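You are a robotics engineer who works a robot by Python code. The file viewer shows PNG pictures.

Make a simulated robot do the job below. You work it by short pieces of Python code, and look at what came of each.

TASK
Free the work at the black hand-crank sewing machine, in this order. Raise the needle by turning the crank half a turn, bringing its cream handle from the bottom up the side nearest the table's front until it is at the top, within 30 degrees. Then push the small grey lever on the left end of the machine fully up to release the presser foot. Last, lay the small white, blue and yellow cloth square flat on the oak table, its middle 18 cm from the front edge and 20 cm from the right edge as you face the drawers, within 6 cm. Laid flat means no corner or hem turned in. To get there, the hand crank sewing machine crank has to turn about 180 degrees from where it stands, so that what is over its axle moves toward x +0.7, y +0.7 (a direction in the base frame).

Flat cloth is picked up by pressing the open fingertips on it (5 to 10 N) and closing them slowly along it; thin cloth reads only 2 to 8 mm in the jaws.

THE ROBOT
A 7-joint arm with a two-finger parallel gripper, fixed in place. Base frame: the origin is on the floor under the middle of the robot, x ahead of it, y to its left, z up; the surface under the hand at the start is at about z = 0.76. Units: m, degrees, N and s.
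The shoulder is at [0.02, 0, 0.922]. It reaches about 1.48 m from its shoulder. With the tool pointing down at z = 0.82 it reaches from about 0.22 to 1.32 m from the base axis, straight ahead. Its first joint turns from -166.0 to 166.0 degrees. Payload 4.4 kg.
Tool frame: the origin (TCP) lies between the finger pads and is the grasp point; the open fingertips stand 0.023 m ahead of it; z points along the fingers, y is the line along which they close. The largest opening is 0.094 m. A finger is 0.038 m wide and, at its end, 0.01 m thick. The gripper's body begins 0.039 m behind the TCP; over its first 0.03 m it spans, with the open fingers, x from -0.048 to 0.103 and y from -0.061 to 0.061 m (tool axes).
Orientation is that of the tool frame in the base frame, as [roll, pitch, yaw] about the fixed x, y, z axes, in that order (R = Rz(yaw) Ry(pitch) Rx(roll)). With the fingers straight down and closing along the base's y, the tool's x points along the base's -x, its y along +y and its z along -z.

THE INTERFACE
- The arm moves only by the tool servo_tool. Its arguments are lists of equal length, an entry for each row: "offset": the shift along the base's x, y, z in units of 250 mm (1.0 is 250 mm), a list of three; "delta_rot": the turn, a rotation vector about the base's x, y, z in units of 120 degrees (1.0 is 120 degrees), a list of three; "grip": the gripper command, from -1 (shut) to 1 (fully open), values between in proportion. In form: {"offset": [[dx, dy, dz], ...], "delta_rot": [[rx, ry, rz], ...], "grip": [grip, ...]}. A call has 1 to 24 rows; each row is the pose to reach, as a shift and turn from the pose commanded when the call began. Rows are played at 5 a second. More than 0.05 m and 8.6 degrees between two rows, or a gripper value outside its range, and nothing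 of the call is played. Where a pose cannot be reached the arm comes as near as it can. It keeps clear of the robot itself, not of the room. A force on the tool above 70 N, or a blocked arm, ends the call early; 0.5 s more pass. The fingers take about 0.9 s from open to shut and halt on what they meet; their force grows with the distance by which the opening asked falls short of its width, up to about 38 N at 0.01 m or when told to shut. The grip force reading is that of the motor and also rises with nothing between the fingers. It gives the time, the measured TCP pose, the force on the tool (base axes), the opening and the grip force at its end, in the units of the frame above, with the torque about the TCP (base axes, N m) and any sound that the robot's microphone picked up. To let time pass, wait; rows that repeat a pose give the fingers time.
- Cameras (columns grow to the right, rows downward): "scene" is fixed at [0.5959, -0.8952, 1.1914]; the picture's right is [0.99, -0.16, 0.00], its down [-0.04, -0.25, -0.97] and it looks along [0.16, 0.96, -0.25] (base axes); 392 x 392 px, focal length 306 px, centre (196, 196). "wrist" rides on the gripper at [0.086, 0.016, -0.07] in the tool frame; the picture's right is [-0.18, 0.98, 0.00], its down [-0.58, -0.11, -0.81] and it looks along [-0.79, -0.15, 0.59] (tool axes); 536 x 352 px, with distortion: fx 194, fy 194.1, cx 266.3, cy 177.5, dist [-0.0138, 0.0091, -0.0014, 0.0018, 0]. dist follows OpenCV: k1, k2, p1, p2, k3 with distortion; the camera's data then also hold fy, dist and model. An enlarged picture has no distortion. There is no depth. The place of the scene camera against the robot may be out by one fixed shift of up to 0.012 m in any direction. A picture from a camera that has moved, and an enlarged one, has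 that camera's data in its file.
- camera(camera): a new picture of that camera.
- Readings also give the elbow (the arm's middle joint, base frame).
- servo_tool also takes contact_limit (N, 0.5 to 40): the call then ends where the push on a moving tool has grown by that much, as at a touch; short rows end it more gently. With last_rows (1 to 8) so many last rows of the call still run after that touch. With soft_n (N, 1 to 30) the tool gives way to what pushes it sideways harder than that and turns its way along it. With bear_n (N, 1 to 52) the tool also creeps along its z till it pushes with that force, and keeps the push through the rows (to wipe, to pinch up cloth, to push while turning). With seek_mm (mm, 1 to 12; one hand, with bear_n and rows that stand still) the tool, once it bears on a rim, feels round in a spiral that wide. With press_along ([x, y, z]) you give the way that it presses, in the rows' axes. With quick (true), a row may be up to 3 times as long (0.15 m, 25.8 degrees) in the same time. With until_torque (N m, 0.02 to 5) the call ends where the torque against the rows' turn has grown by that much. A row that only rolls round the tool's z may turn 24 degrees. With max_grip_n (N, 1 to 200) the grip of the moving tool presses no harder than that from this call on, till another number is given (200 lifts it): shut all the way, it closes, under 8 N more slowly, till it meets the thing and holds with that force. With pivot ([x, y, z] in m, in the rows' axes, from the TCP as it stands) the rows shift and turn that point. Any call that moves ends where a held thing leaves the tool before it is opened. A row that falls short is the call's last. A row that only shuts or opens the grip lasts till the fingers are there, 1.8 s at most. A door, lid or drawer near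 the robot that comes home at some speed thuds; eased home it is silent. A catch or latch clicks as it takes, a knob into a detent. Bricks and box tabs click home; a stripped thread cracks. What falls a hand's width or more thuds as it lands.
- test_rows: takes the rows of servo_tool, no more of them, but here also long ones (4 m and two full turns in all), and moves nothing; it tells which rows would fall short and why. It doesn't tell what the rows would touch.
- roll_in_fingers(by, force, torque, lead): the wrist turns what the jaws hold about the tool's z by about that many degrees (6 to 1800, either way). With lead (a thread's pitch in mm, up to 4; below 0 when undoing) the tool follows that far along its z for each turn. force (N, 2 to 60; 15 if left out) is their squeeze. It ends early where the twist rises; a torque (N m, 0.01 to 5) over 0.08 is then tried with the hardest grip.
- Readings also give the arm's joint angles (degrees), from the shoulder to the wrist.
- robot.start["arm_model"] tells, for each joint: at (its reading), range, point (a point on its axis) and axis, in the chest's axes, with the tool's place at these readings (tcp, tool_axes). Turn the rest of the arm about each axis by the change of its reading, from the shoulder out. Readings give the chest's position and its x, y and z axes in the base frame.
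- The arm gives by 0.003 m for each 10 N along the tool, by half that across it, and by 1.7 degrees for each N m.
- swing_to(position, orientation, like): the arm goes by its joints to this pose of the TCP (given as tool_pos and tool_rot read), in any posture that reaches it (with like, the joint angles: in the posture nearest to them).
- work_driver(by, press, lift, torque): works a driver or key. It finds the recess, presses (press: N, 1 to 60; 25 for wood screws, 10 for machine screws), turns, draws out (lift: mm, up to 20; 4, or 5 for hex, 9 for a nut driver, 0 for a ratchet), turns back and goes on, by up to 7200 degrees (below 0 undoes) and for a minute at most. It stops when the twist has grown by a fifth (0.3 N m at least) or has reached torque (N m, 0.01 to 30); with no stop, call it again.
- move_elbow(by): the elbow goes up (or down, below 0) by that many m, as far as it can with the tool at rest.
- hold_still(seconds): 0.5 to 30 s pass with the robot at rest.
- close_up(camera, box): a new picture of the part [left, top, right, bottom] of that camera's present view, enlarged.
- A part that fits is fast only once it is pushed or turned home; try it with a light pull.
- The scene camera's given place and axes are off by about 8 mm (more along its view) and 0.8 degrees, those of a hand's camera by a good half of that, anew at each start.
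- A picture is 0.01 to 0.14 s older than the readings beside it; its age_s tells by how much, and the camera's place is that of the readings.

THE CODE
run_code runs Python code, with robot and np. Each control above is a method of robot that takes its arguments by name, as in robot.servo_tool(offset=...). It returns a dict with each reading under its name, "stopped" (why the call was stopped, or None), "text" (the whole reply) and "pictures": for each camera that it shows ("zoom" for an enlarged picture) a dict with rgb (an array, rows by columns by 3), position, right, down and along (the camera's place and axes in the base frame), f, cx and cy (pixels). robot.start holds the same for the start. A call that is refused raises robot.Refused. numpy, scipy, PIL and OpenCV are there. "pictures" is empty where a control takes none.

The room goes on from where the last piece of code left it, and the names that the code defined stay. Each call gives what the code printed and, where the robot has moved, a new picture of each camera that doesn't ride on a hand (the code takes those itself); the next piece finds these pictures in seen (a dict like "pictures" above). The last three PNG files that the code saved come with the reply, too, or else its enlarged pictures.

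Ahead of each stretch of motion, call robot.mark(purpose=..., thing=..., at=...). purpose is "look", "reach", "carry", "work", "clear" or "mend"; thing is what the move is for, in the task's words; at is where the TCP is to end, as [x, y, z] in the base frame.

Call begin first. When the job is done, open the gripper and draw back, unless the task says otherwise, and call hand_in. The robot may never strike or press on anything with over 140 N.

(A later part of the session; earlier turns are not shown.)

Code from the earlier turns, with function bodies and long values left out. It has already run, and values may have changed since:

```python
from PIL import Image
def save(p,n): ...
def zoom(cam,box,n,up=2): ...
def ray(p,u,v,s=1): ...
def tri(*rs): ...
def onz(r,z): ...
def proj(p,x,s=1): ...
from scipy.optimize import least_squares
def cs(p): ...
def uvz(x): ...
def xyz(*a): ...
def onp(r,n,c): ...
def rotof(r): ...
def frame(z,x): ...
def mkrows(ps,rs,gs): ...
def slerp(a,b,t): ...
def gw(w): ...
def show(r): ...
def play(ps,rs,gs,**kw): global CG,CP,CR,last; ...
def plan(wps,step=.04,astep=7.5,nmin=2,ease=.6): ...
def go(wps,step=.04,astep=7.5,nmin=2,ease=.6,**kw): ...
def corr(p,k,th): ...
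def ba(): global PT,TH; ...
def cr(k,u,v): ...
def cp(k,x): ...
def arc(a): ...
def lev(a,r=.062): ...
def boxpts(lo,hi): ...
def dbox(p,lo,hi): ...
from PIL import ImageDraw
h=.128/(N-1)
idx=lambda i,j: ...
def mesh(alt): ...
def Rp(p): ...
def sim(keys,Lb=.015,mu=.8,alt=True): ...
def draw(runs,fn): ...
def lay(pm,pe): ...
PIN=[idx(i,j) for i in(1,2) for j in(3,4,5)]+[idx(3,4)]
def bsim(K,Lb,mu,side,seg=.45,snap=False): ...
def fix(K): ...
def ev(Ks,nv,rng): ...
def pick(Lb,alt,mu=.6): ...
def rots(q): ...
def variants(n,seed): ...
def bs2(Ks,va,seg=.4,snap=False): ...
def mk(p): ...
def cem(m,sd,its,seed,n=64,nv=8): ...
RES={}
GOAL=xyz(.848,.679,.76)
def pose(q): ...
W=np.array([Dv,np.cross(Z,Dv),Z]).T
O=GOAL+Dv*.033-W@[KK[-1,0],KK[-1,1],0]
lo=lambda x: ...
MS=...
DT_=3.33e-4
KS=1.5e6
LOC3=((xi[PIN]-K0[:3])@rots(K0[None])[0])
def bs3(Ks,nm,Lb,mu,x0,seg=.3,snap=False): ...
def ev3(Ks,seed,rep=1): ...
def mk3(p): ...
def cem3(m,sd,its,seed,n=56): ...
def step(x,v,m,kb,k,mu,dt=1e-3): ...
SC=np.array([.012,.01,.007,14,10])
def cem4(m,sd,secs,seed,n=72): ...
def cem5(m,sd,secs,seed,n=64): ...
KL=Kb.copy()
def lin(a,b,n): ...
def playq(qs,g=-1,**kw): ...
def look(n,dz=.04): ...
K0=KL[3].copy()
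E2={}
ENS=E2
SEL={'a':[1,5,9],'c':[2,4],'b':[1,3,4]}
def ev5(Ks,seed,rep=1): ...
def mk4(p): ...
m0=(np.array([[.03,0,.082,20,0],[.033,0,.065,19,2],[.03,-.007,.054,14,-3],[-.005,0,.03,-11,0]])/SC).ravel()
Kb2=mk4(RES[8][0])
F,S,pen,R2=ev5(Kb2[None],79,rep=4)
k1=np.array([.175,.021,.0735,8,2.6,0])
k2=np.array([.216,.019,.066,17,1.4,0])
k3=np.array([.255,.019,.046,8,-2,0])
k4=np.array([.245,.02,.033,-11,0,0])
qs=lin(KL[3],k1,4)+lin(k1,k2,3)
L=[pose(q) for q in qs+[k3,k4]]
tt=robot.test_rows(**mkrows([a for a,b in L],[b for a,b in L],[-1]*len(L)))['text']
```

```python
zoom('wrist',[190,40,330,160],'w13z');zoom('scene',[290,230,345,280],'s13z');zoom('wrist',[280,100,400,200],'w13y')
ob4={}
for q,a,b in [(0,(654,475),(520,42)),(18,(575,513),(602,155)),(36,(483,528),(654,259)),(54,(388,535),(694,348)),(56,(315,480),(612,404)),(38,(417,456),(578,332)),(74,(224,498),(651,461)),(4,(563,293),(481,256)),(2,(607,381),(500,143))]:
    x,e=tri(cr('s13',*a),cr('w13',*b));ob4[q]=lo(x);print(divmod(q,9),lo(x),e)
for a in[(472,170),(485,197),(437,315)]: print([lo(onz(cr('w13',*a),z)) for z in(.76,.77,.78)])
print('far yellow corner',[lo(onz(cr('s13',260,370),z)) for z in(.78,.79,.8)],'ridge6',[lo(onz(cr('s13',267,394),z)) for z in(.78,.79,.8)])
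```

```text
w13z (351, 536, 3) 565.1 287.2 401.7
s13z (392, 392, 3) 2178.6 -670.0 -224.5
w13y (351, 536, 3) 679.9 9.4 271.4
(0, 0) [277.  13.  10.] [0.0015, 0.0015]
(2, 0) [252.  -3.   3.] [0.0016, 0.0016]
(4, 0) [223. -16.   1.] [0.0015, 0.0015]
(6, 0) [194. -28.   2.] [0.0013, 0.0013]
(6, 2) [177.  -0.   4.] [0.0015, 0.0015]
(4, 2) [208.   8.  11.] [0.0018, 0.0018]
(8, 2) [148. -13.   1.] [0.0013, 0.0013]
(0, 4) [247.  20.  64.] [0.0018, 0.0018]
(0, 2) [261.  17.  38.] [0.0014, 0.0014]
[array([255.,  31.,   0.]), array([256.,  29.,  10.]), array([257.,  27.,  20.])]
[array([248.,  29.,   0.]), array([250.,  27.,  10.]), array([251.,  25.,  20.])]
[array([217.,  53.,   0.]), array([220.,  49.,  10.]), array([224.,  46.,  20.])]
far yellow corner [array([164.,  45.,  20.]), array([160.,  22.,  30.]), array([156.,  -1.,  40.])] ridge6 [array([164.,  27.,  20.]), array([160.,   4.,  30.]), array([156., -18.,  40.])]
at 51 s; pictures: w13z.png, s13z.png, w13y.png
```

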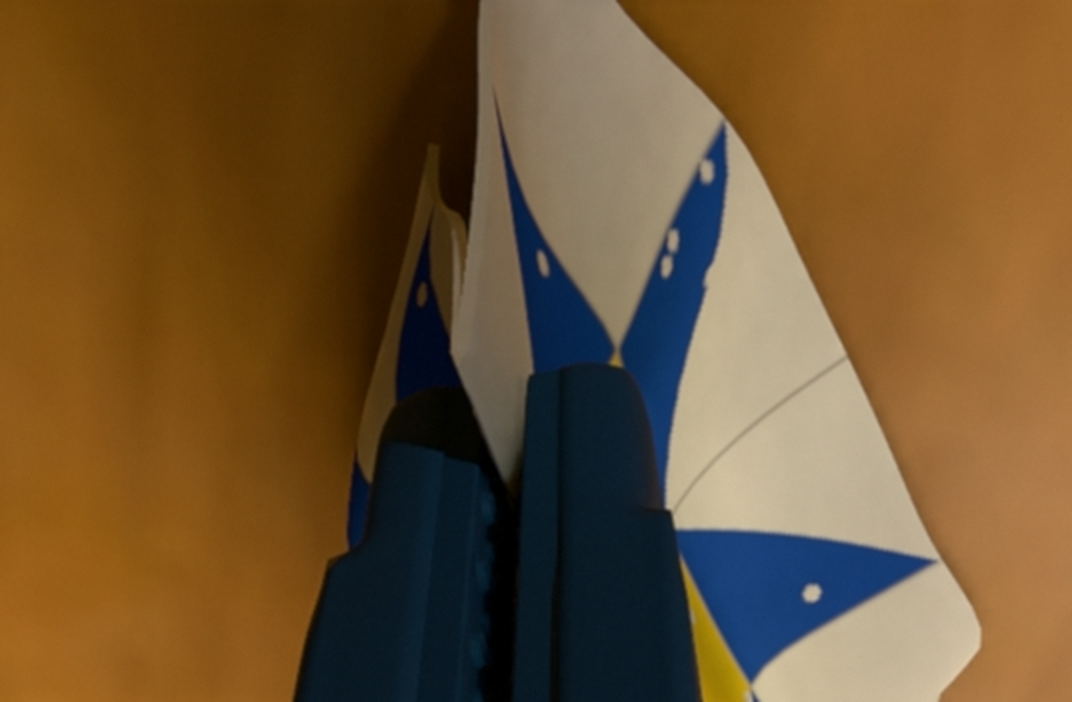

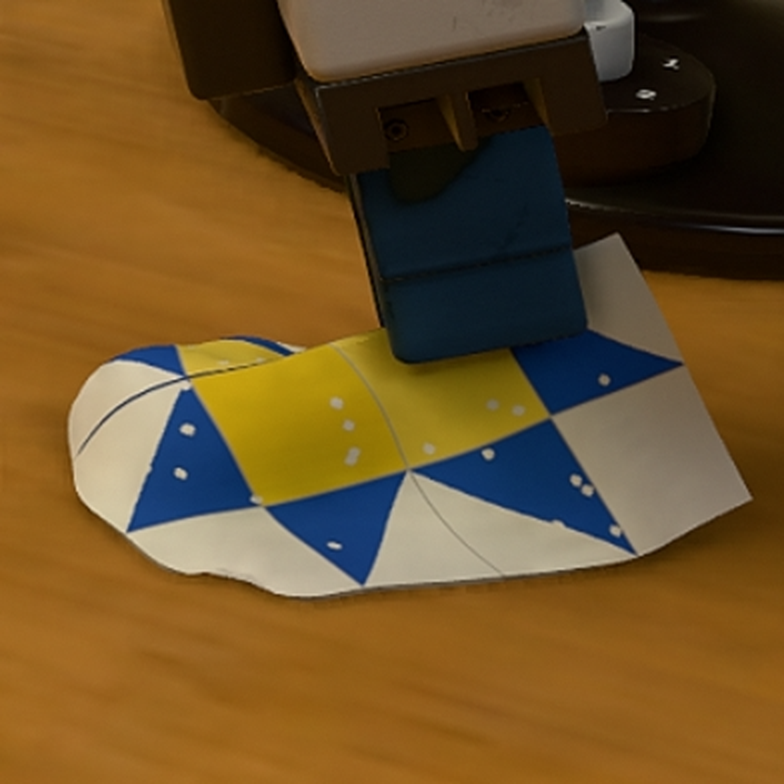

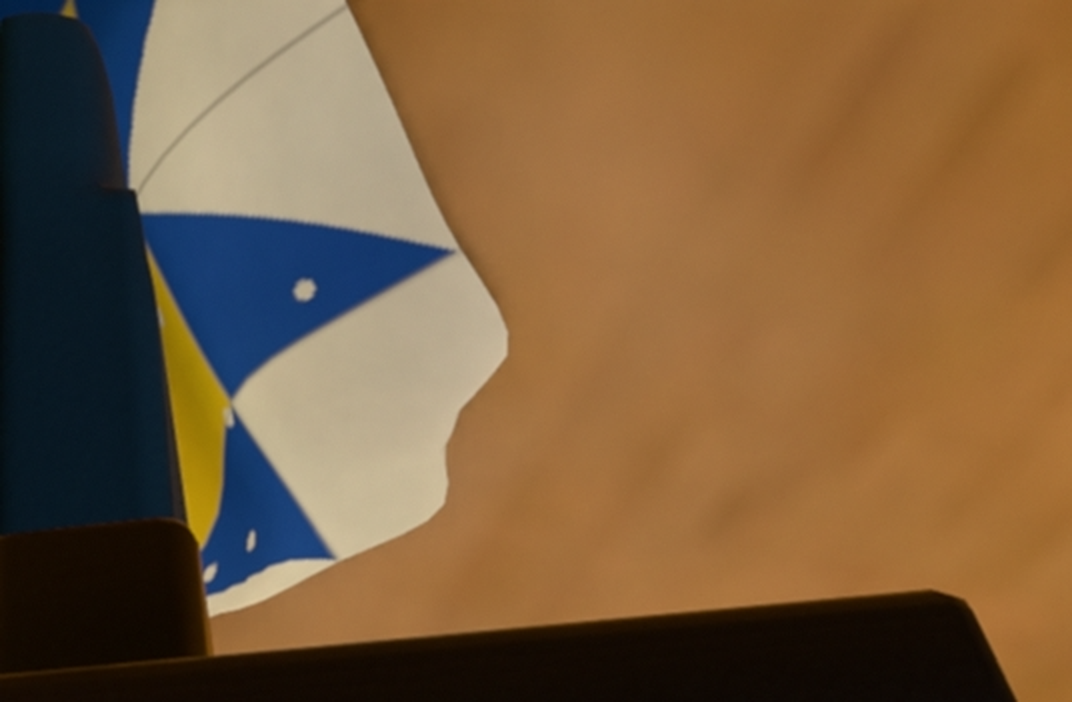

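```python
def lr(k,u,v): o,d=cr(k,u,v);return W.T@(o-O),W.T@d
rs_=[lr('w11z',283,141),lr('w11z',353,226),lr('w11z',318,316)]
for t0_ in(.1,.13,.16):
    f=lambda t:[np.linalg.norm(rs_[a][0]+t[a]*rs_[a][1]-rs_[b][0]-t[b]*rs_[b][1])-L for a,b,L in((0,1,.032),(0,2,.032),(1,2,.045))]
    s=least_squares(f,[t0_,t0_-.02,t0_+.02]);print([(1000*(o+t*d)).round() for (o,d),t in zip(rs_,s.x)],s.cost)
K0=np.array([.215,.019,.062,17,1.4,0]);xp=K0[:3]+LOC3@rots(K0[None])[0].T
ray_ob={8:lr('w13z',432,145),6:lr('w13z',436,200),60:lr('s13z',177,346),58:lr('s13z',188,378),76:lr('s13z',77,455)}
E3={}
for (nm,s),r in zip(SEL.items(),R2):
    s=s*4;Lb=E2[nm][0][s];x=r[3][1].astype(float);x+=(xp.mean(0)[:,None]-x[PIN].mean(0))*np.array([1,1,0])[:,None];v=0*x;kb=Lb**3*9.81/h**2;x00=x[PIN].copy()
    yo=np.repeat([0,-.012,-.024,-.034],len(s)//4)
    for n in range(4500):
        xn=step(x,v,MS[nm],kb,KS,.7,DT_);xn[PIN]=x00+(xp[:,:,None]-x00)*min(1,n/500)
        if n<2700:
            for q,t in ob4.items(): xn[q]+=.0006*(t[:,None]/1000-xn[q])
            for q,(o,d) in ray_ob.items(): e=xn[q]-o[:,None];xn[q]-=.0008*(e-d[:,None]*(d@e))
            for q,y,w in((26,.048,.6),(44,.06,1),(62,.068,1)): xn[q,1]+=.0004*(y+w*yo-xn[q,1])
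        v=(xn-x)/DT_;x=xn
    E3[nm]=(Lb,x)
    for b in range(len(s)): print(nm,b,round(float(np.mean([np.linalg.norm(x[q,:,b]*1000-t) for q,t in ob4.items()])),1),[int(1000*np.linalg.norm(np.cross(x[q,:,b]-o,d))) for q,(o,d) in ray_ob.items()],[(1000*x[q,:,b]).round().astype(int).tolist() for q in(8,26,44,62,80)])
def overlay(k,xs,fn,box):
    ims=[]
    for x in xs:
        im=Image.open(k+'.png').convert('RGB');d=ImageDraw.Draw(im);uv=np.array([cp(k,O+W@p) for p in x]).reshape(9,9,2)
        for i in range(0,9,2): d.line([tuple(a) for a in uv[i]],fill='red',width=2);d.line([tuple(a) for a in uv[:,i]],fill='lime' if i==8 else 'red',width=2)
        ims.append(im.crop(box))
    w_,h_=ims[0].size;o=Image.new('RGB',(w_*4,h_*((len(ims)+3)//4)))
    for i,im in enumerate(ims):o.paste(im,(i%4*w_,i//4*h_))
    o.save(fn)
overlay('w13',[E3[nm][1][:,:,b] for nm in 'ab' for b in(0,3,6,9)],'ov.png',(360,20,740,520))
```

```text
[array([ 69.,  25., 155.]), array([ 40.,  11., 155.]), array([ 66.,  30., 124.])] 9.349087448290742e-18
[array([ 69.,  25., 155.]), array([ 40.,  11., 155.]), array([ 66.,  30., 124.])] 5.832453008791142e-21
[array([ 69.,  25., 155.]), array([ 40.,  11., 155.]), array([ 66.,  30., 124.])] 6.495982228284291e-19
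a 0 4.5 [22, 6, 20, 4, 4] [[275, 43, 14], [246, 50, 4], [216, 61, 0], [186, 72, 0], [155, 83, 0]]
a 1 3.2 [24, 7, 20, 5, 4] [[274, 47, 15], [244, 52, 5], [213, 61, 0], [183, 70, 0], [152, 79, 0]]
a 2 3.3 [23, 7, 21, 5, 4] [[274, 45, 14], [244, 52, 4], [214, 61, 0], [183, 70, 0], [152, 79, 0]]
a 3 4.7 [22, 6, 21, 4, 4] [[276, 41, 13], [246, 48, 2], [217, 60, 0], [187, 71, 0], [157, 83, 0]]
a 4 4.7 [22, 6, 21, 4, 4] [[276, 41, 13], [246, 48, 2], [217, 60, 0], [187, 71, 0], [157, 83, 0]]
a 5 3.2 [22, 6, 22, 5, 4] [[275, 42, 13], [245, 48, 2], [215, 58, 0], [184, 68, 0], [154, 78, 0]]
a 6 3.7 [21, 6, 22, 5, 4] [[275, 41, 13], [246, 47, 2], [216, 58, 0], [186, 69, 0], [156, 79, 0]]
a 7 3.8 [21, 6, 22, 5, 4] [[275, 40, 13], [246, 46, 2], [216, 58, 0], [186, 69, 0], [156, 80, 0]]
a 8 4.2 [20, 6, 23, 5, 4] [[276, 36, 11], [247, 42, 0], [218, 56, 0], [188, 68, 0], [158, 80, 0]]
a 9 3.5 [18, 7, 25, 6, 4] [[276, 31, 11], [247, 38, 0], [218, 51, 0], [189, 64, 0], [159, 76, 0]]
a 10 3.7 [18, 8, 25, 5, 4] [[276, 30, 11], [247, 37, 0], [218, 51, 0], [189, 64, 0], [160, 77, 0]]
a 11 3.2 [18, 7, 26, 6, 4] [[276, 29, 10], [247, 36, 0], [218, 49, 0], [188, 61, 0], [158, 73, 0]]
c 0 3.7 [24, 7, 17, 2, 4] [[274, 46, 16], [245, 51, 4], [214, 59, 0], [183, 69, 0], [152, 77, 0]]
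c 1 3.5 [23, 7, 19, 2, 2] [[274, 45, 14], [245, 50, 3], [214, 60, 0], [184, 70, 0], [154, 80, 0]]
c 2 3.5 [23, 7, 19, 2, 2] [[274, 44, 14], [245, 48, 2], [215, 59, 0], [185, 69, 0], [154, 80, 0]]
c 3 3.5 [22, 6, 18, 2, 3] [[275, 42, 14], [246, 48, 3], [215, 58, 0], [185, 68, 0], [154, 77, 0]]
c 4 4.0 [22, 6, 25, 2, 3] [[275, 41, 13], [246, 47, 2], [215, 56, 0], [184, 65, 0], [154, 74, 0]]
c 5 3.7 [21, 6, 19, 2, 3] [[276, 39, 13], [246, 45, 2], [216, 56, 0], [186, 67, 0], [156, 77, 0]]
c 6 3.5 [19, 7, 26, 5, 4] [[277, 29, 10], [248, 38, 0], [219, 50, 0], [189, 62, 0], [159, 74, 0]]
c 7 4.2 [19, 7, 22, 2, 2] [[276, 31, 10], [247, 39, 0], [218, 51, 0], [188, 64, 0], [159, 77, 0]]
b 0 4.4 [23, 6, 23, 3, 4] [[276, 42, 15], [247, 49, 4], [217, 59, 0], [186, 69, 0], [156, 79, 0]]
b 1 4.2 [22, 6, 23, 3, 4] [[276, 41, 14], [247, 49, 4], [217, 59, 0], [186, 69, 0], [156, 79, 0]]
b 2 3.9 [23, 6, 24, 3, 4] [[276, 43, 15], [246, 50, 4], [216, 59, 0], [185, 68, 0], [155, 78, 0]]
b 3 4.2 [22, 6, 24, 3, 4] [[276, 40, 14], [247, 48, 3], [217, 58, 0], [186, 68, 0], [156, 77, 0]]
b 4 3.8 [21, 6, 25, 4, 4] [[277, 38, 13], [247, 45, 2], [217, 55, 0], [187, 66, 0], [156, 76, 0]]
b 5 4.3 [22, 6, 24, 3, 4] [[276, 40, 14], [247, 47, 3], [217, 57, 0], [187, 68, 0], [156, 78, 0]]
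b 6 4.2 [21, 6, 25, 3, 4] [[277, 37, 13], [248, 44, 2], [218, 55, 0], [187, 66, 0], [157, 77, 0]]
b 7 3.9 [20, 7, 27, 4, 4] [[277, 28, 10], [248, 36, 0], [219, 49, 0], [189, 61, 0], [160, 73, 0]]
b 8 4.4 [21, 7, 25, 3, 4] [[277, 36, 13], [248, 44, 2], [218, 55, 0], [188, 66, 0], [158, 77, 0]]
b 9 4.3 [20, 7, 26, 3, 4] [[278, 30, 11], [249, 38, 0], [219, 51, 0], [190, 63, 0], [160, 76, 0]]
b 10 4.1 [21, 8, 27, 3, 4] [[278, 23, 10], [250, 32, 0], [221, 47, 0], [192, 61, 0], [163, 74, 0]]
b 11 4.3 [20, 7, 26, 4, 4] [[277, 31, 11], [249, 38, 0], [219, 51, 0], [190, 63, 0], [160, 75, 0]]
at 51 s; pictures: ov.png
```

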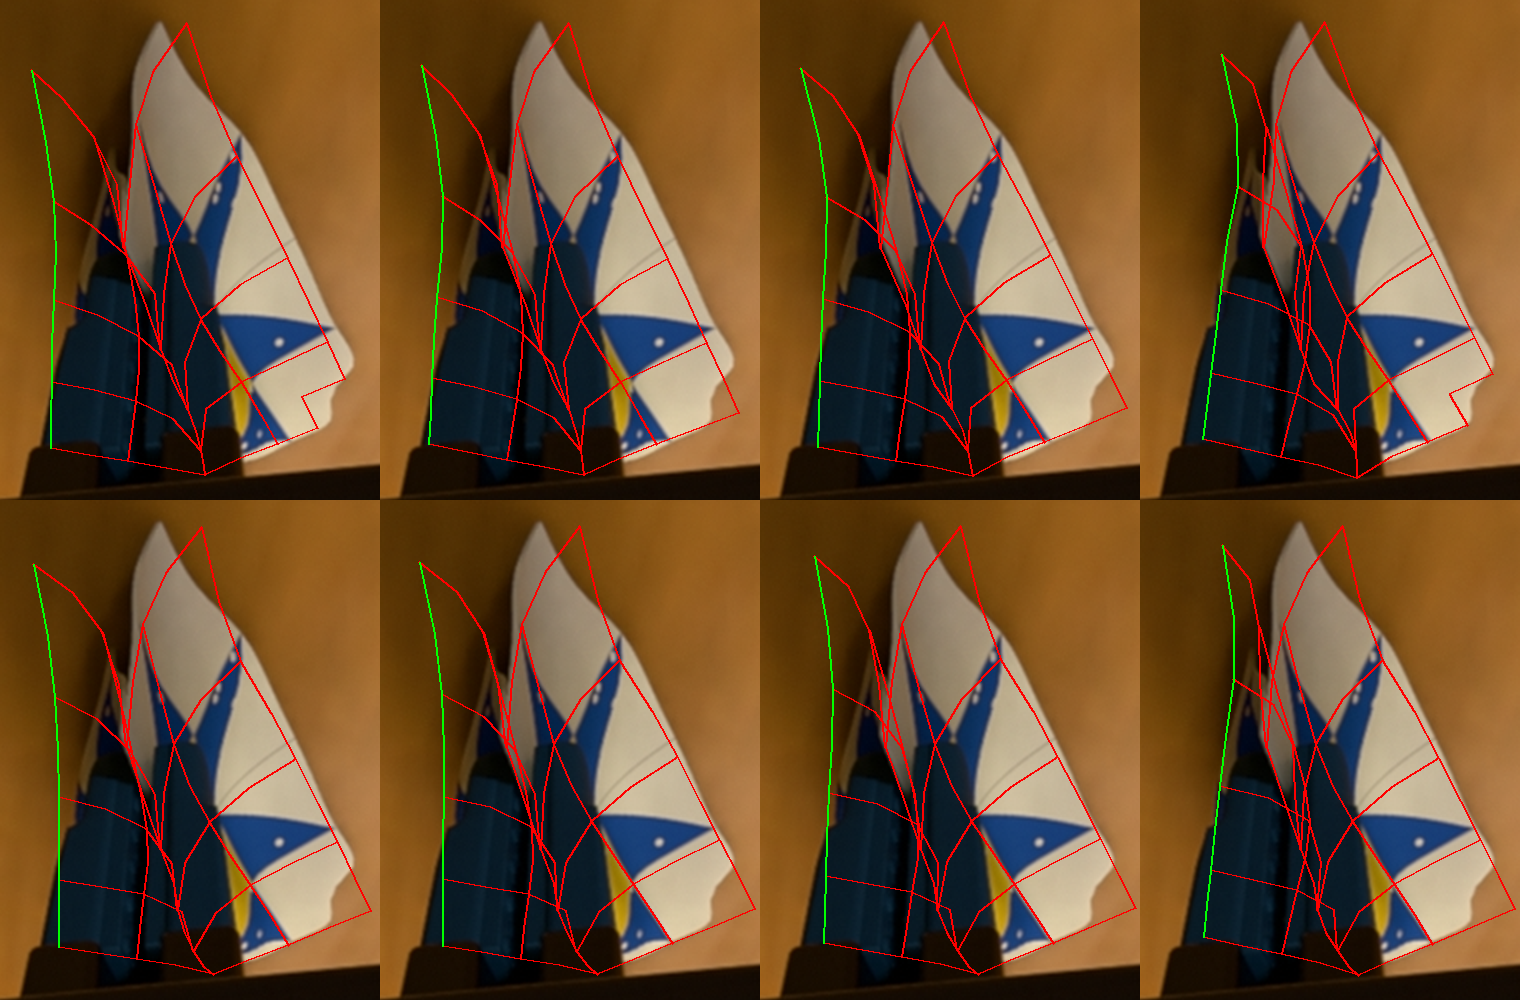

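```python
E4={}
for nm in 'acb':
    Lb,x=E3[nm];x=x[:,:,:8].copy();Lb=Lb[:8];v=0*x;kb=Lb**3*9.81/h**2
    yo=np.linspace(.058,.018,8)
    for n in range(7500):
        xn=step(x,v,MS[nm],kb,KS,.7 if n>3000 else .1,DT_);xn[PIN]=xp[:,:,None]
        a=np.clip((6000-n)/1500,0,1)
        if a>0:
            for q,t in ob4.items(): xn[q]+=a*.002*(t[:,None]/1000-xn[q])
            xn[72]+=a*.002*(np.array([.174,-.018,0.-.01*(n<1500)])[:,None]-xn[72])
            if n<1500: xn[[63,73],2]+=.003*(.016-xn[[63,73],2])
            for q,(o,d) in ray_ob.items(): e=xn[q]-o[:,None];xn[q]-=a*.003*(e-d[:,None]*(d@e))
            if n<3500:
                for q in (26,44,62,80): xn[q,1]+=.002*(yo-xn[q,1])*(n>800);xn[q,2]-=.002*xn[q,2]
                for q in (42,60,78): xn[q,2]+=.003*(.028-xn[q,2])
        v=(xn-x)/DT_;x=xn
    E4[nm]=(Lb,x)
    for b in range(8): print(nm,b,round(float(np.mean([np.linalg.norm(x[q,:,b]*1000-t) for q,t in ob4.items()])),1),[int(1000*np.linalg.norm(np.cross(x[q,:,b]-o,d))) for q,(o,d) in ray_ob.items()],[(1000*x[q,:,b]).round().astype(int).tolist() for q in(8,26,44,62,80,72)])
overlay('w13',[E4['a'][1][:,:,b] for b in range(8)],'ov.png',(360,20,740,520));overlay('s13',[E4['a'][1][:,:,b] for b in range(8)],'ov2.png',(170,280,670,560))
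```

```text
a 0 3.2 [6, 3, 11, 5, 5] [[260, 25, 4], [232, 41, 2], [202, 52, 1], [171, 58, 0], [139, 60, 0], [171, -22, 0]]
a 1 3.2 [6, 3, 11, 5, 5] [[261, 25, 4], [233, 41, 2], [203, 52, 0], [171, 56, 0], [139, 55, 0], [170, -21, 0]]
a 2 3.2 [6, 3, 12, 5, 5] [[262, 26, 4], [234, 42, 2], [204, 52, 0], [172, 50, 0], [140, 49, 0], [170, -21, 0]]
a 3 3.2 [8, 5, 14, 5, 5] [[265, 27, 6], [236, 40, 2], [205, 44, 0], [173, 45, 0], [141, 48, 0], [170, -21, 0]]
a 4 3.2 [11, 5, 17, 5, 4] [[266, 22, 6], [236, 33, 1], [205, 37, 0], [173, 42, 0], [142, 48, 0], [170, -21, 0]]
a 5 3.5 [11, 3, 9, 5, 4] [[260, 19, 4], [230, 29, 1], [201, 23, 1], [170, 15, 1], [138, 18, 0], [170, -20, 0]]
a 6 3.4 [16, 4, 4, 5, 4] [[263, 15, 6], [233, 23, 0], [201, 23, 0], [169, 23, 0], [137, 25, 0], [170, -20, 0]]
a 7 3.5 [23, 5, 12, 5, 4] [[265, 6, 8], [234, 12, 1], [202, 13, 0], [170, 15, 0], [138, 17, 0], [170, -20, 0]]
c 0 3.9 [11, 7, 13, 1, 3] [[268, 34, 7], [239, 48, 4], [208, 55, 2], [176, 59, 0], [144, 59, 0], [161, -40, 0]]
c 1 3.4 [11, 7, 7, 2, 2] [[267, 34, 6], [238, 48, 4], [207, 57, 1], [176, 52, 0], [144, 51, 0], [162, -42, 0]]
c 2 3.4 [11, 7, 9, 2, 1] [[268, 34, 7], [238, 47, 3], [207, 53, 0], [175, 49, 0], [143, 50, 0], [162, -42, 0]]
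c 3 3.3 [11, 7, 14, 2, 4] [[267, 35, 7], [238, 46, 3], [206, 51, 0], [174, 48, 0], [142, 48, 0], [163, -44, 0]]
c 4 3.3 [11, 7, 16, 2, 5] [[268, 33, 7], [238, 44, 2], [206, 45, 0], [174, 45, 0], [142, 47, 0], [163, -45, 0]]
c 5 3.4 [13, 7, 6, 0, 3] [[268, 38, 8], [238, 46, 3], [206, 41, 0], [175, 34, 0], [144, 28, 0], [162, -42, 0]]
c 6 5.8 [20, 6, 10, 3, 4] [[267, 11, 7], [236, 17, 0], [204, 18, 0], [172, 20, 0], [140, 23, 0], [156, -38, 0]]
c 7 3.5 [20, 6, 12, 2, 1] [[267, 11, 7], [236, 15, 1], [204, 16, 0], [172, 17, 0], [140, 18, 0], [162, -42, 0]]
b 0 3.8 [23, 6, 24, 3, 4] [[276, 42, 15], [246, 49, 4], [216, 59, 0], [186, 69, 0], [155, 78, 0], [161, -42, 0]]
b 1 3.9 [27, 8, 11, 3, 4] [[272, 51, 18], [242, 54, 7], [211, 61, 1], [180, 68, 1], [149, 66, 0], [161, -42, 0]]
b 2 3.8 [16, 7, 13, 3, 4] [[269, 40, 9], [239, 49, 5], [207, 54, 1], [175, 51, 0], [143, 50, 0], [161, -42, 0]]
b 3 3.9 [19, 7, 13, 3, 4] [[271, 43, 12], [240, 52, 7], [209, 57, 2], [177, 52, 0], [146, 49, 0], [161, -42, 0]]
b 4 4.1 [27, 7, 16, 3, 4] [[273, 51, 19], [243, 55, 8], [212, 63, 4], [180, 68, 1], [156, 49, 0], [160, -41, 0]]
b 5 3.8 [14, 7, 6, 4, 2] [[270, 36, 8], [239, 41, 1], [209, 32, 0], [177, 25, 0], [146, 18, 0], [161, -42, 0]]
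b 6 3.8 [18, 7, 6, 3, 4] [[270, 42, 10], [239, 47, 3], [210, 36, 0], [180, 25, 0], [150, 14, 0], [161, -42, 0]]
b 7 3.8 [18, 7, 5, 3, 4] [[268, 43, 10], [237, 53, 7], [209, 51, 0], [188, 26, 0], [167, 2, 0], [161, -41, 0]]
at 51 s; pictures: ov.png, ov2.png
```

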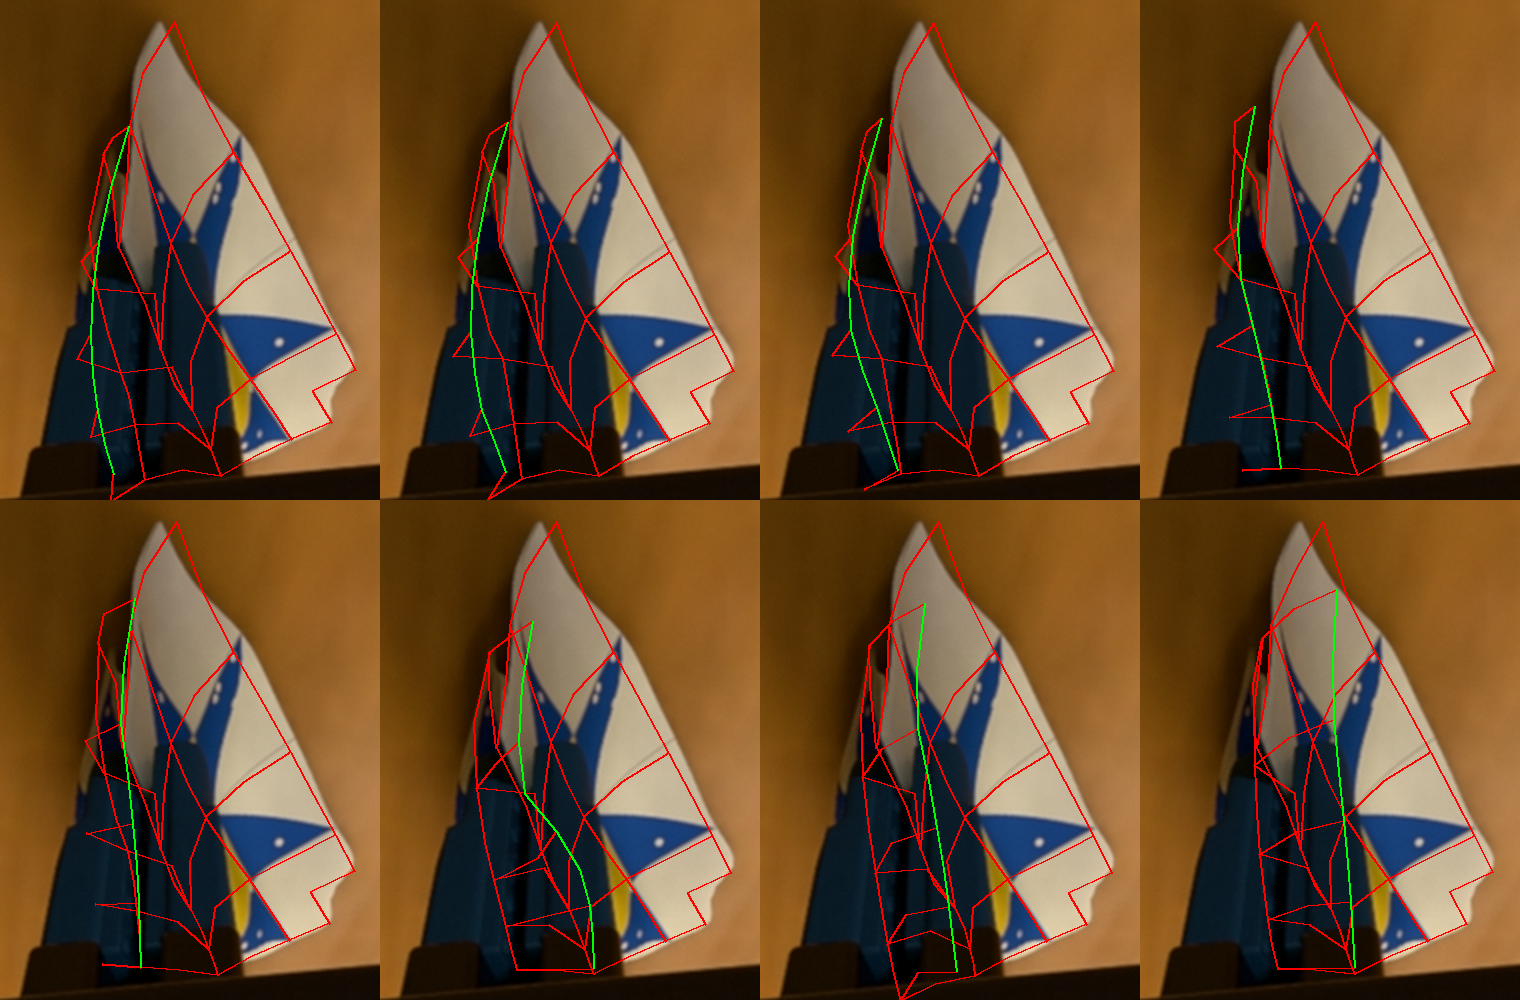

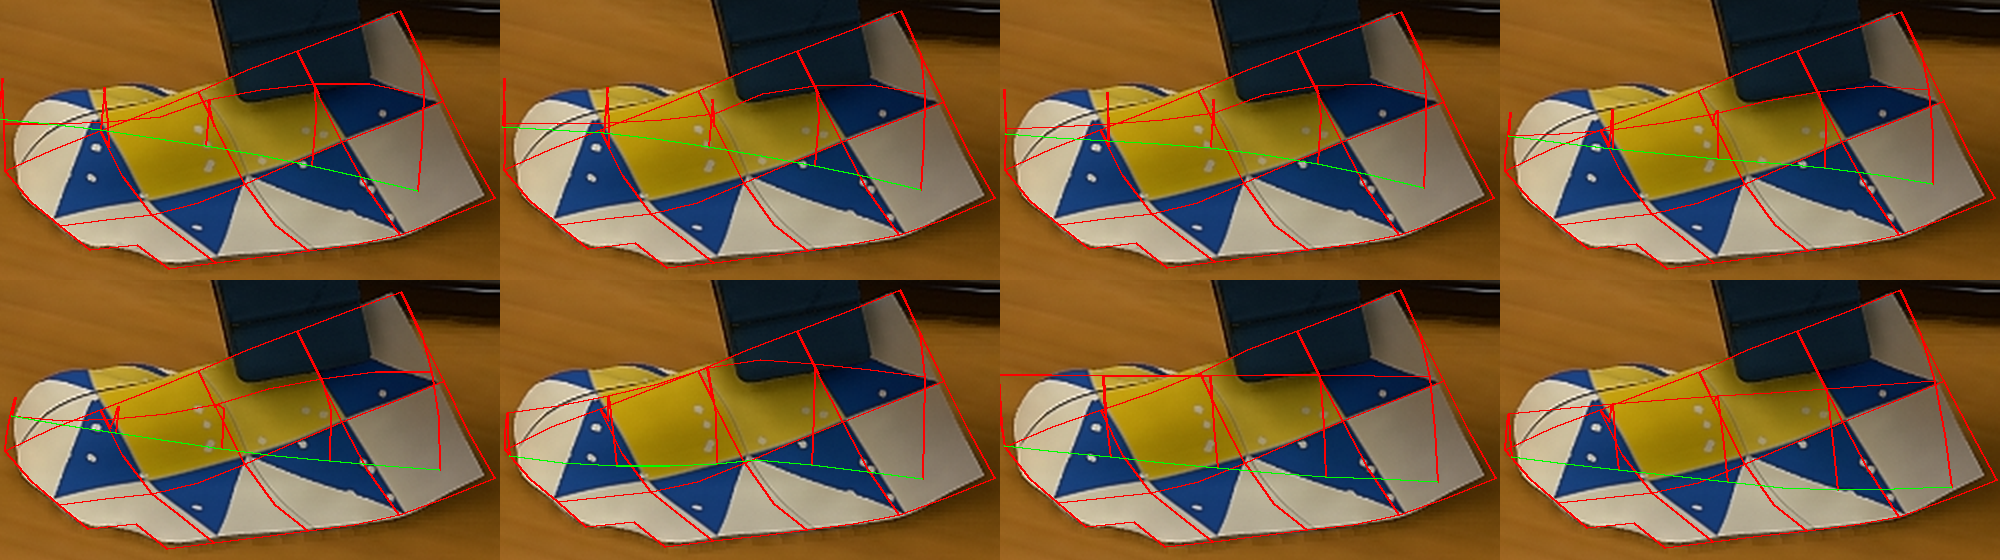

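```python
nm='a';Lb=np.array([.018,.019,.02,.019]*2);x=E4['a'][1][:,:,[0,1,2,1]*2].copy();v=0*x;kb=Lb**3*9.81/h**2
t80=np.array([[.15,.05,0],[.158,.043,0],[.165,.036,0],[.172,.03,0],[.16,.06,0],[.17,.05,0],[.178,.04,0],[.155,.03,0]]).T
for n in range(7500):
    xn=step(x,v,MS[nm],kb,KS,.8 if n>3000 else .1,DT_);xn[PIN]=xp[:,:,None];a=np.clip((6000-n)/1500,0,1)
    if a>0:
        for q,t in ob4.items(): xn[q]+=a*.002*(t[:,None]/1000-xn[q])
        for q,(o,d) in ray_ob.items(): e=xn[q]-o[:,None];xn[q]-=a*.003*(e-d[:,None]*(d@e))
        xn[80]+=a*.004*(t80-xn[80]);xn[78,2]+=a*.002*(.005-xn[78,2]);xn[60,2]+=a*.003*(.024-xn[60,2])
    v=(xn-x)/DT_;x=xn
for b in range(8): print(nm,b,round(float(np.mean([np.linalg.norm(x[q,:,b]*1000-t) for q,t in ob4.items()])),1),[int(1000*np.linalg.norm(np.cross(x[q,:,b]-o,d))) for q,(o,d) in ray_ob.items()],[(1000*x[q,:,b]).round().astype(int).tolist() for q in(8,26,44,62,80,78,60,72)])
X5=x;overlay('w13',[x[:,:,b] for b in range(8)],'ov.png',(360,20,740,520));overlay('s13',[x[:,:,b] for b in range(8)],'ov2.png',(150,280,670,560))
```

```text
a 0 3.7 [10, 2, 7, 5, 4] [[258, 19, 4], [232, 37, 1], [203, 51, 0], [172, 60, 1], [150, 50, 0], [140, 50, 9], [170, 44, 16], [169, -20, 0]]
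a 1 3.2 [4, 3, 5, 6, 4] [[261, 27, 4], [233, 42, 2], [202, 53, 1], [171, 58, 0], [158, 43, 0], [140, 48, 8], [168, 41, 18], [170, -21, 0]]
a 2 4.0 [6, 4, 10, 4, 5] [[263, 27, 5], [235, 43, 3], [204, 53, 1], [172, 54, 0], [141, 54, 0], [140, 50, 4], [171, 45, 11], [169, -19, 0]]
a 3 3.6 [8, 5, 12, 5, 4] [[265, 29, 6], [237, 44, 3], [205, 50, 0], [173, 49, 0], [141, 50, 0], [141, 50, 0], [172, 45, 9], [169, -20, 0]]
a 4 3.2 [1, 4, 7, 5, 4] [[258, 31, 5], [231, 48, 6], [201, 59, 7], [169, 65, 10], [160, 60, 0], [141, 46, 4], [168, 39, 17], [170, -21, 0]]
a 5 3.2 [4, 4, 8, 5, 4] [[261, 30, 5], [232, 45, 4], [202, 55, 2], [170, 58, 1], [168, 51, 0], [144, 47, 0], [168, 39, 15], [170, -21, 0]]
a 6 3.2 [9, 6, 4, 7, 3] [[260, 39, 7], [231, 53, 9], [201, 62, 10], [169, 68, 12], [177, 42, 0], [147, 45, 5], [167, 40, 25], [170, -22, 0]]
a 7 3.4 [6, 4, 11, 5, 5] [[263, 28, 5], [235, 43, 2], [204, 52, 0], [172, 51, 0], [140, 50, 0], [140, 48, 3], [171, 43, 10], [170, -21, 0]]
at 51 s; pictures: ov.png
```

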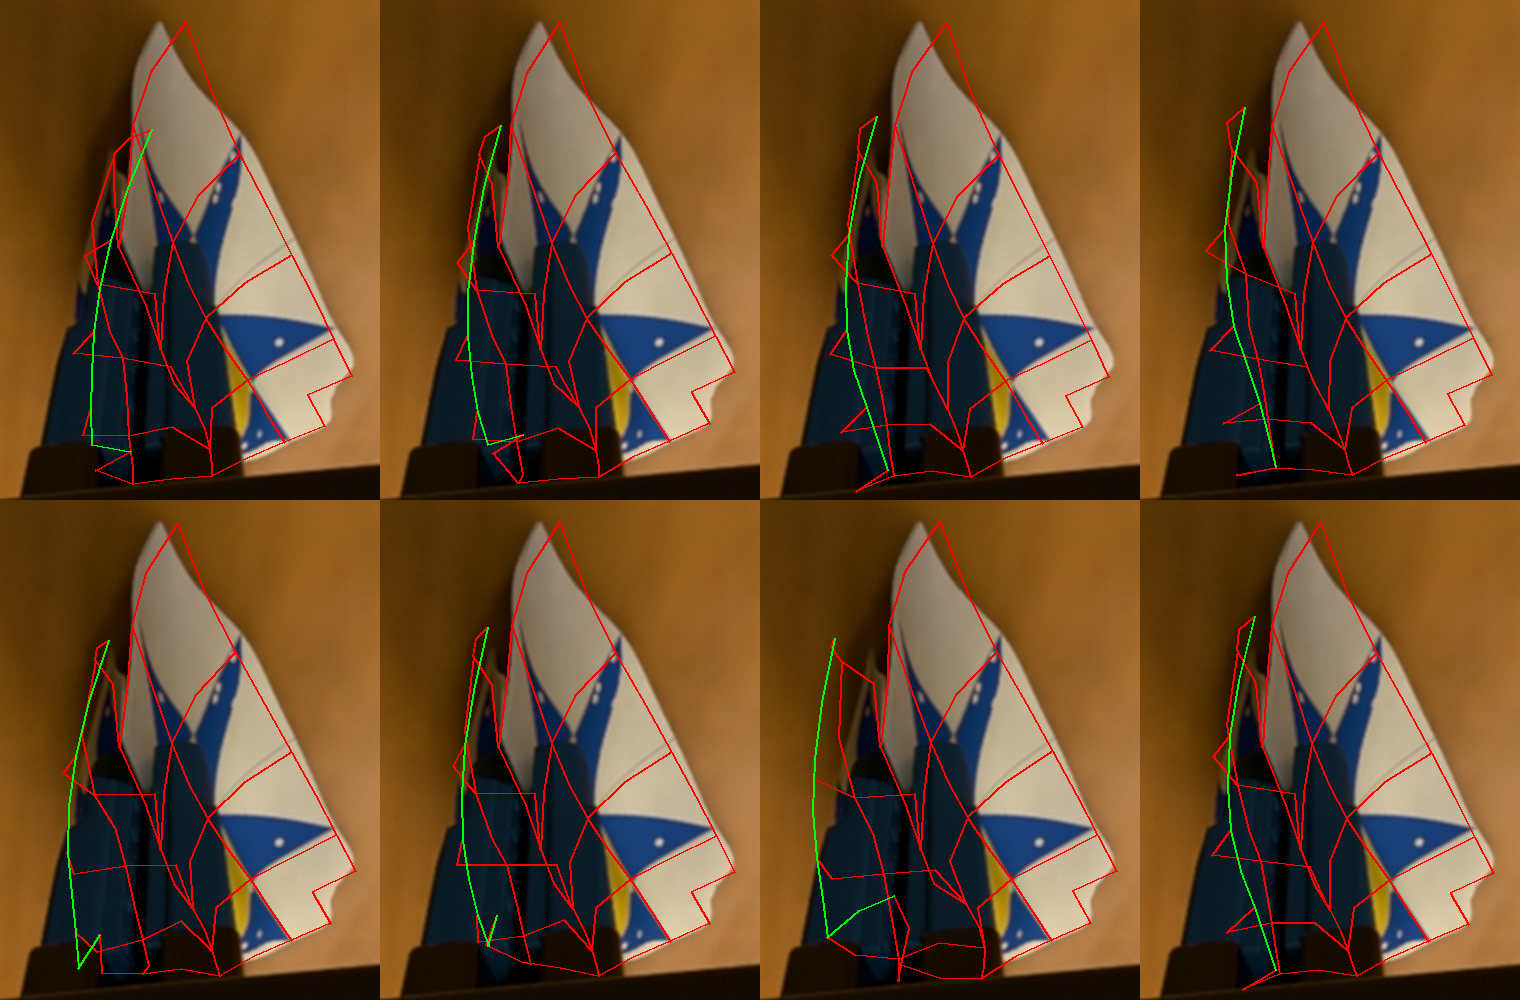

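```python
ENS={'a':(np.r_[Lb,E4['a'][0][6]],np.concatenate([X5,E4['a'][1][:,:,6:7]],2))};SEL={'a':[0,1,2,4,5,6]}
SC6=np.array([.015,.015,.01,14,10,12])
def mk4(p):
    q=p.reshape(-1,6)*SC6;s,y=(K0[:2]+np.cumsum(q[:,:2],0)).T;pi=np.clip(q[:,3],-25,50);ro=np.clip(q[:,4],-25,25);ya=np.clip(q[:,5],-50,3);ro[-1]=0;pi[-1]=np.clip(pi[-1],-11,3)
    c,sn=np.cos(np.radians(pi)),np.sin(np.radians(pi));q[-1,2]=0;z=np.maximum.reduce([q[:,2],.003+.023*c+.019*abs(sn)])
    return np.vstack([K0,np.array([s,y,z,pi,ro,ya]).T])
GL=W.T@(GOAL-O)
def ev5(Ks,seed,rep=1):
    g=np.random.default_rng(seed);nm='a';s=SEL[nm]*rep
    r=bs3(Ks,nm,ENS[nm][0][s]*g.uniform(.96,1.03,len(s)),g.permutation(np.linspace(.6,1.,len(s)))+g.uniform(-.1,.1,len(s)),ENS[nm][1][:,:,s],seg=.55)
    x=r[3][-2];w=np.radians(np.repeat(Ks[:,-1,5],len(s)));yy=-np.sin(w)*x[:,0]+np.cos(w)*x[:,1];a=yy[13]-yy[0::9];b=yy[8::9]-yy[13];TR=MS[nm][0];x=r[3][-1]
    e1=x[TR[:,1]]-x[TR[:,0]];e2=x[TR[:,2]]-x[TR[:,0]];edge=(abs(TR%9-4).max(1)>=3);inv=((e1[:,0]*e2[:,1]-e1[:,1]*e2[:,0])>.05*h*h)[edge].sum(0)
    dist=np.linalg.norm(x.mean(0)[:2]-GL[:2,None],axis=0)
    S=(np.minimum(a,b).min(0).clip(0,.045)/.09+(a+b).mean(0)/.22-.2*(inv>0)-.1*(inv>1)-10*np.maximum(0,dist-.03)).reshape(len(Ks),-1)
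    return r[0],S,r[2],[r]
m0=(np.array([[0,-.01,.075,10,0,0],[0,-.01,.075,5,0,-5],[.01,0,.064,15,0,-5],[.02,0,.046,8,0,-5],[-.005,0,.03,-11,0,-5]])/SC6).ravel()
RES[9]=cem5(m0,np.ones(30)*1.,90,51,n=96)
```

```text
51 [ 0.34  0.57  0.76 -0.13  0.    0.74] pop 0.03 0.48
51 [ 0.69  0.75  0.74  0.76 -0.13  0.74] pop 0.03 0.54
51 [ 0.76  0.74  0.72 -0.06  0.77  0.73] pop 0.08 0.62
51 [0.78 0.78 0.2  0.78 0.78 0.78] pop 0.12 0.67
51 [0.66 0.78 0.75 0.77 0.73 0.73] pop 0.19 0.69
[[  0.215    0.019    0.062   17.       1.4      0.    ]
 [  0.2025   0.0208   0.066    5.0304   5.5419   3.    ]
 [  0.1942   0.0145   0.0712   1.2495   0.497    1.9932]
 [  0.1967   0.0129   0.0592  13.762    5.1773  -5.5177]
 [  0.2391   0.0056   0.0425  13.553    4.5457   3.    ]
 [  0.2216   0.0181   0.0292 -11.       0.       3.    ]]
at 51 s; pictures: none, as the robot has not moved
```

```python
RES[9]=cem5(*RES[9],90,52,n=96)
```

```text
52 [0.74 0.75 0.75 0.78 0.75 0.73] pop 0.23 0.69
52 [0.78 0.78 0.78 0.78 0.78 0.78] pop 0.38 0.79
52 [0.78 0.78 0.56 0.78 0.78 0.78] pop 0.53 0.83
52 [0.78 0.78 0.66 0.77 0.78 0.76] pop 0.49 0.8
52 [0.78 0.78 0.78 0.78 0.78 0.78] pop 0.68 0.86
[[  0.215    0.019    0.062   17.       1.4      0.    ]
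 [  0.2013   0.0211   0.0574 -10.1226   4.7676   3.    ]
 [  0.1816   0.0148   0.0692   1.5878   4.5684   3.    ]
 [  0.1969   0.0156   0.0622  19.4821   5.1142  -0.0145]
 [  0.2418   0.0033   0.0414   8.4329  11.7984   3.    ]
 [  0.2176   0.022    0.0292 -11.       0.       3.    ]]
at 51 s; pictures: none, as the robot has not moved
```

```python
RES[9]=cem5(*RES[9],80,53,n=96)
Kb3=mk4(RES[9][0]);F,S,pen,R3=ev5(Kb3[None],79,rep=4);print(F.round(2),S.round(2),pen)
draw([([o[:,:,j] for o in R3[0][3]],MS['a'][0]) for j in range(6)],'sim.png')
```

```text
53 [0.78 0.78 0.78 0.78 0.78 0.78] pop 0.64 0.85
53 [0.78 0.78 0.76 0.76 0.78 0.77] pop 0.71 0.88
53 [0.77 0.77 0.77 0.77 0.77 0.78] pop 0.68 0.87
53 [0.99 0.99 0.99 0.99 0.99 0.78] pop 0.72 0.86
[[  0.215    0.019    0.062   17.       1.4      0.    ]
 [  0.2009   0.02     0.0495 -21.7741   8.6405   3.    ]
 [  0.1895   0.0198   0.0758   7.7976   1.7588  -0.0692]
 [  0.2109   0.0205   0.0639  19.6352   2.0167   0.9484]
 [  0.2585   0.0117   0.0445   9.3716  12.9108   3.    ]
 [  0.2283   0.0289   0.029  -10.3591   0.       3.    ]]
[[0.88 0.87 1.   0.67 0.87 1.   0.98 0.87 0.86 0.87 1.   1.   0.67 0.87
  1.   0.88 0.89 1.   0.87 0.94 1.   0.87 1.   1.  ]] [[0.99 0.99 0.99 0.23 0.99 0.99 0.77 0.99 0.78 0.99 0.99 0.99 0.23 0.99
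  0.99 0.99 0.99 0.99 0.99 0.99 0.99 0.99 0.99 0.99]] [[0 0 0 6 0 0 0 0 0 0 0 0 6 0 0 0 0 0 0 0 0 0 0 0]]
at 51 s; pictures: sim.png
```

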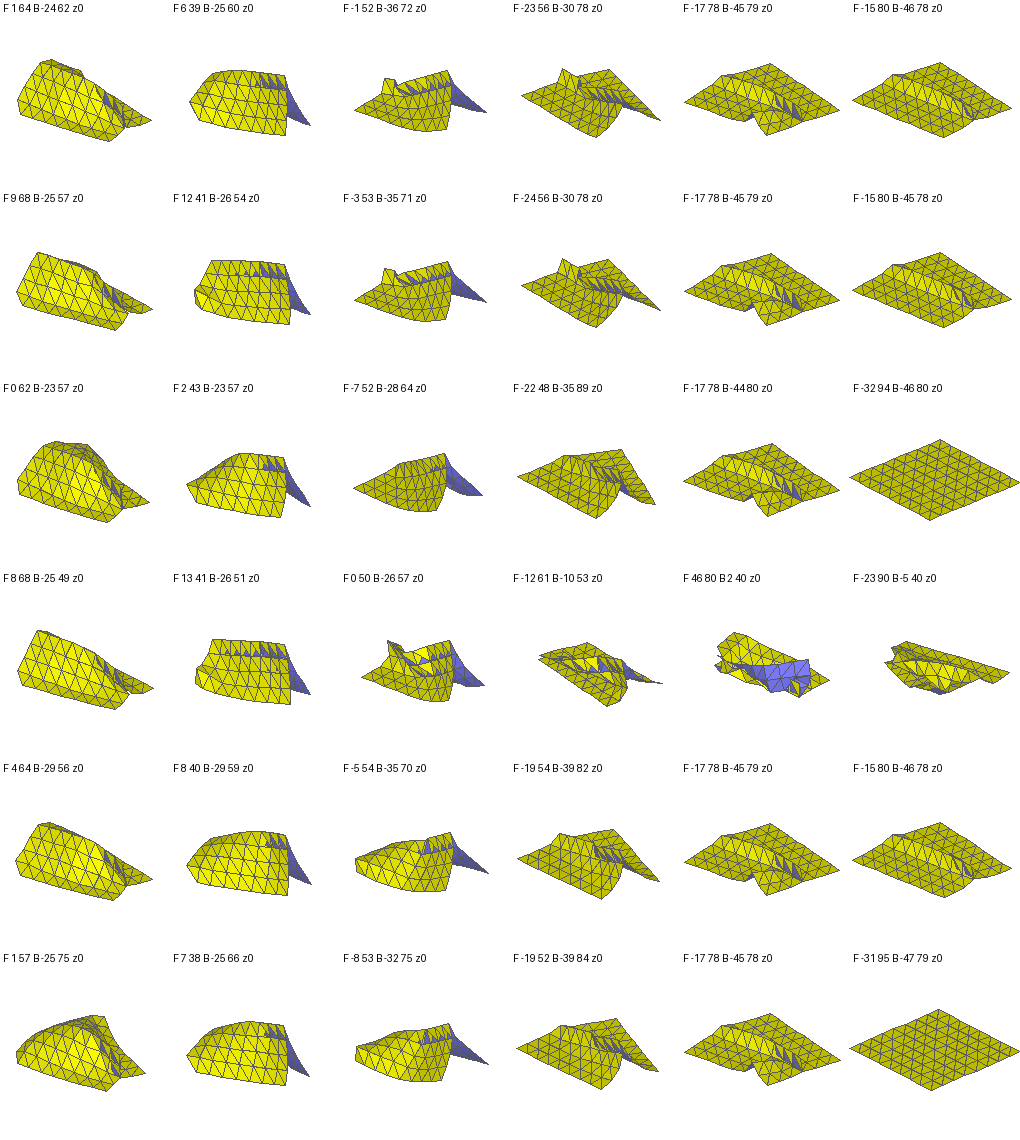

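```python
RES[9]=cem5(*RES[9],85,54,n=96)
Kb3=mk4(RES[9][0]);F,S,pen,R3=ev5(Kb3[None],80,rep=5);print(F.round(2),S.round(2),pen)
L=[pose(q) for q in Kb3];print(robot.test_rows(**mkrows([a for a,b in L],[b for a,b in L],[-1]*len(L)))['text'])
for p,r in L: print(uvz(p),'wrist',uvz(p+r.apply([0,0,-.177])),'cam',uvz(p+r.apply([.11,.016,-.06])))
```

```text
54 [0.99 0.99 0.99 0.76 0.99 0.99] pop 0.74 0.88
54 [0.99 0.99 0.78 0.99 0.99 0.78] pop 0.75 0.88
54 [0.99 0.99 0.99 0.99 0.99 0.78] pop 0.69 0.91
54 [1.   1.   0.76 1.   1.   0.76] pop 0.71 0.88
54 [0.99 1.   1.   1.   1.   0.72] pop 0.72 0.9
[[  0.215    0.019    0.062   17.       1.4      0.    ]
 [  0.2014   0.0175   0.044  -25.       2.4947   3.    ]
 [  0.1952   0.0179   0.0719  10.0243  -3.16    -1.3506]
 [  0.2144   0.0184   0.0672  21.614   -1.1852   1.575 ]
 [  0.2634   0.0067   0.0451  13.6667   8.6504   3.    ]
 [  0.2266   0.0231   0.0278  -5.8822   0.       3.    ]]
[[1.   1.   1.   1.   0.87 0.98 1.   1.   1.   0.96 1.   0.95 1.   1.
  1.   1.   1.   0.98 0.95 1.   1.   1.   1.   1.   0.9  1.   1.   0.98
  1.   1.  ]] [[1.   1.   1.   1.   0.78 0.79 1.   1.   1.   0.72 1.   0.62 1.   1.
  1.   1.   1.   0.79 0.99 1.   1.   1.   1.   1.   0.63 1.   1.   0.76
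  1.   1.  ]] [[0 0 0 0 0 0 0 0 0 0 0 1 0 0 0 0 0 0 0 0 0 0 0 0 0 0 0 0 0 0]]
every row is in reach
[0.8721 0.6909 0.822 ] wrist [0.827  0.6653 0.9912] cam [0.9593 0.7115 0.9111]
[0.8604 0.6838 0.804 ] wrist [0.9298 0.7127 0.9643] cam [0.9785 0.7281 0.8112]
[0.8547 0.6815 0.8319] wrist [0.8226 0.6779 1.006 ] cam [0.949  0.7101 0.9109]
[0.8718 0.6901 0.8272] wrist [0.812  0.664  0.9917] cam [0.9498 0.7135 0.9238]
[0.9212 0.7002 0.8051] wrist [0.8964 0.6578 0.9751] cam [1.0164 0.7186 0.886 ]
[0.8809 0.6995 0.7878] wrist [0.8969 0.708  0.9639] cam [0.9905 0.7396 0.8362]
at 51 s; pictures: scene
```

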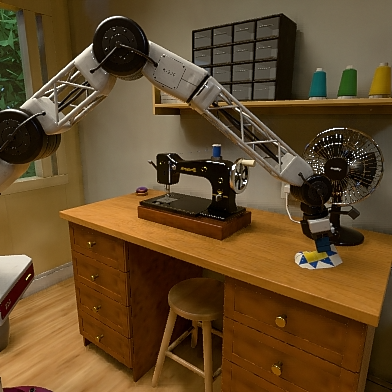

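```python
KC=Kb3.copy();KC[:,2]+=.003;KC[:,5]=0
robot.mark(purpose='carry',thing='cloth square',at=pose(KC[-1])[0].tolist())
playq(lin(k2,KC[1],5)+lin(KC[1],KC[2],5)+lin(KC[2],KC[3],3));look(14)
```

```text
uvz [0.8708 0.6896 0.8273] rot [178.9, -21.4, -19.4] F uvz [-0.6  0.4 -0.7] tq [0.01, -0.03, -0.04] w 0.0022 38.1 J [5.8, 47.9, -3.8, 86.1, -12.2, 29.7, -156.6] stop None t 54.5
  > joints allow a turn about the tool's z of: [330.0, -10.0]
w14 (351, 536, 3) 248.5 267.3 227.2
s14 (392, 392, 3) 1497.8 -392.0 -83.3
tcp [213.  18.  67.]
at 55 s; pictures: scene, w14.png, s14.png
```

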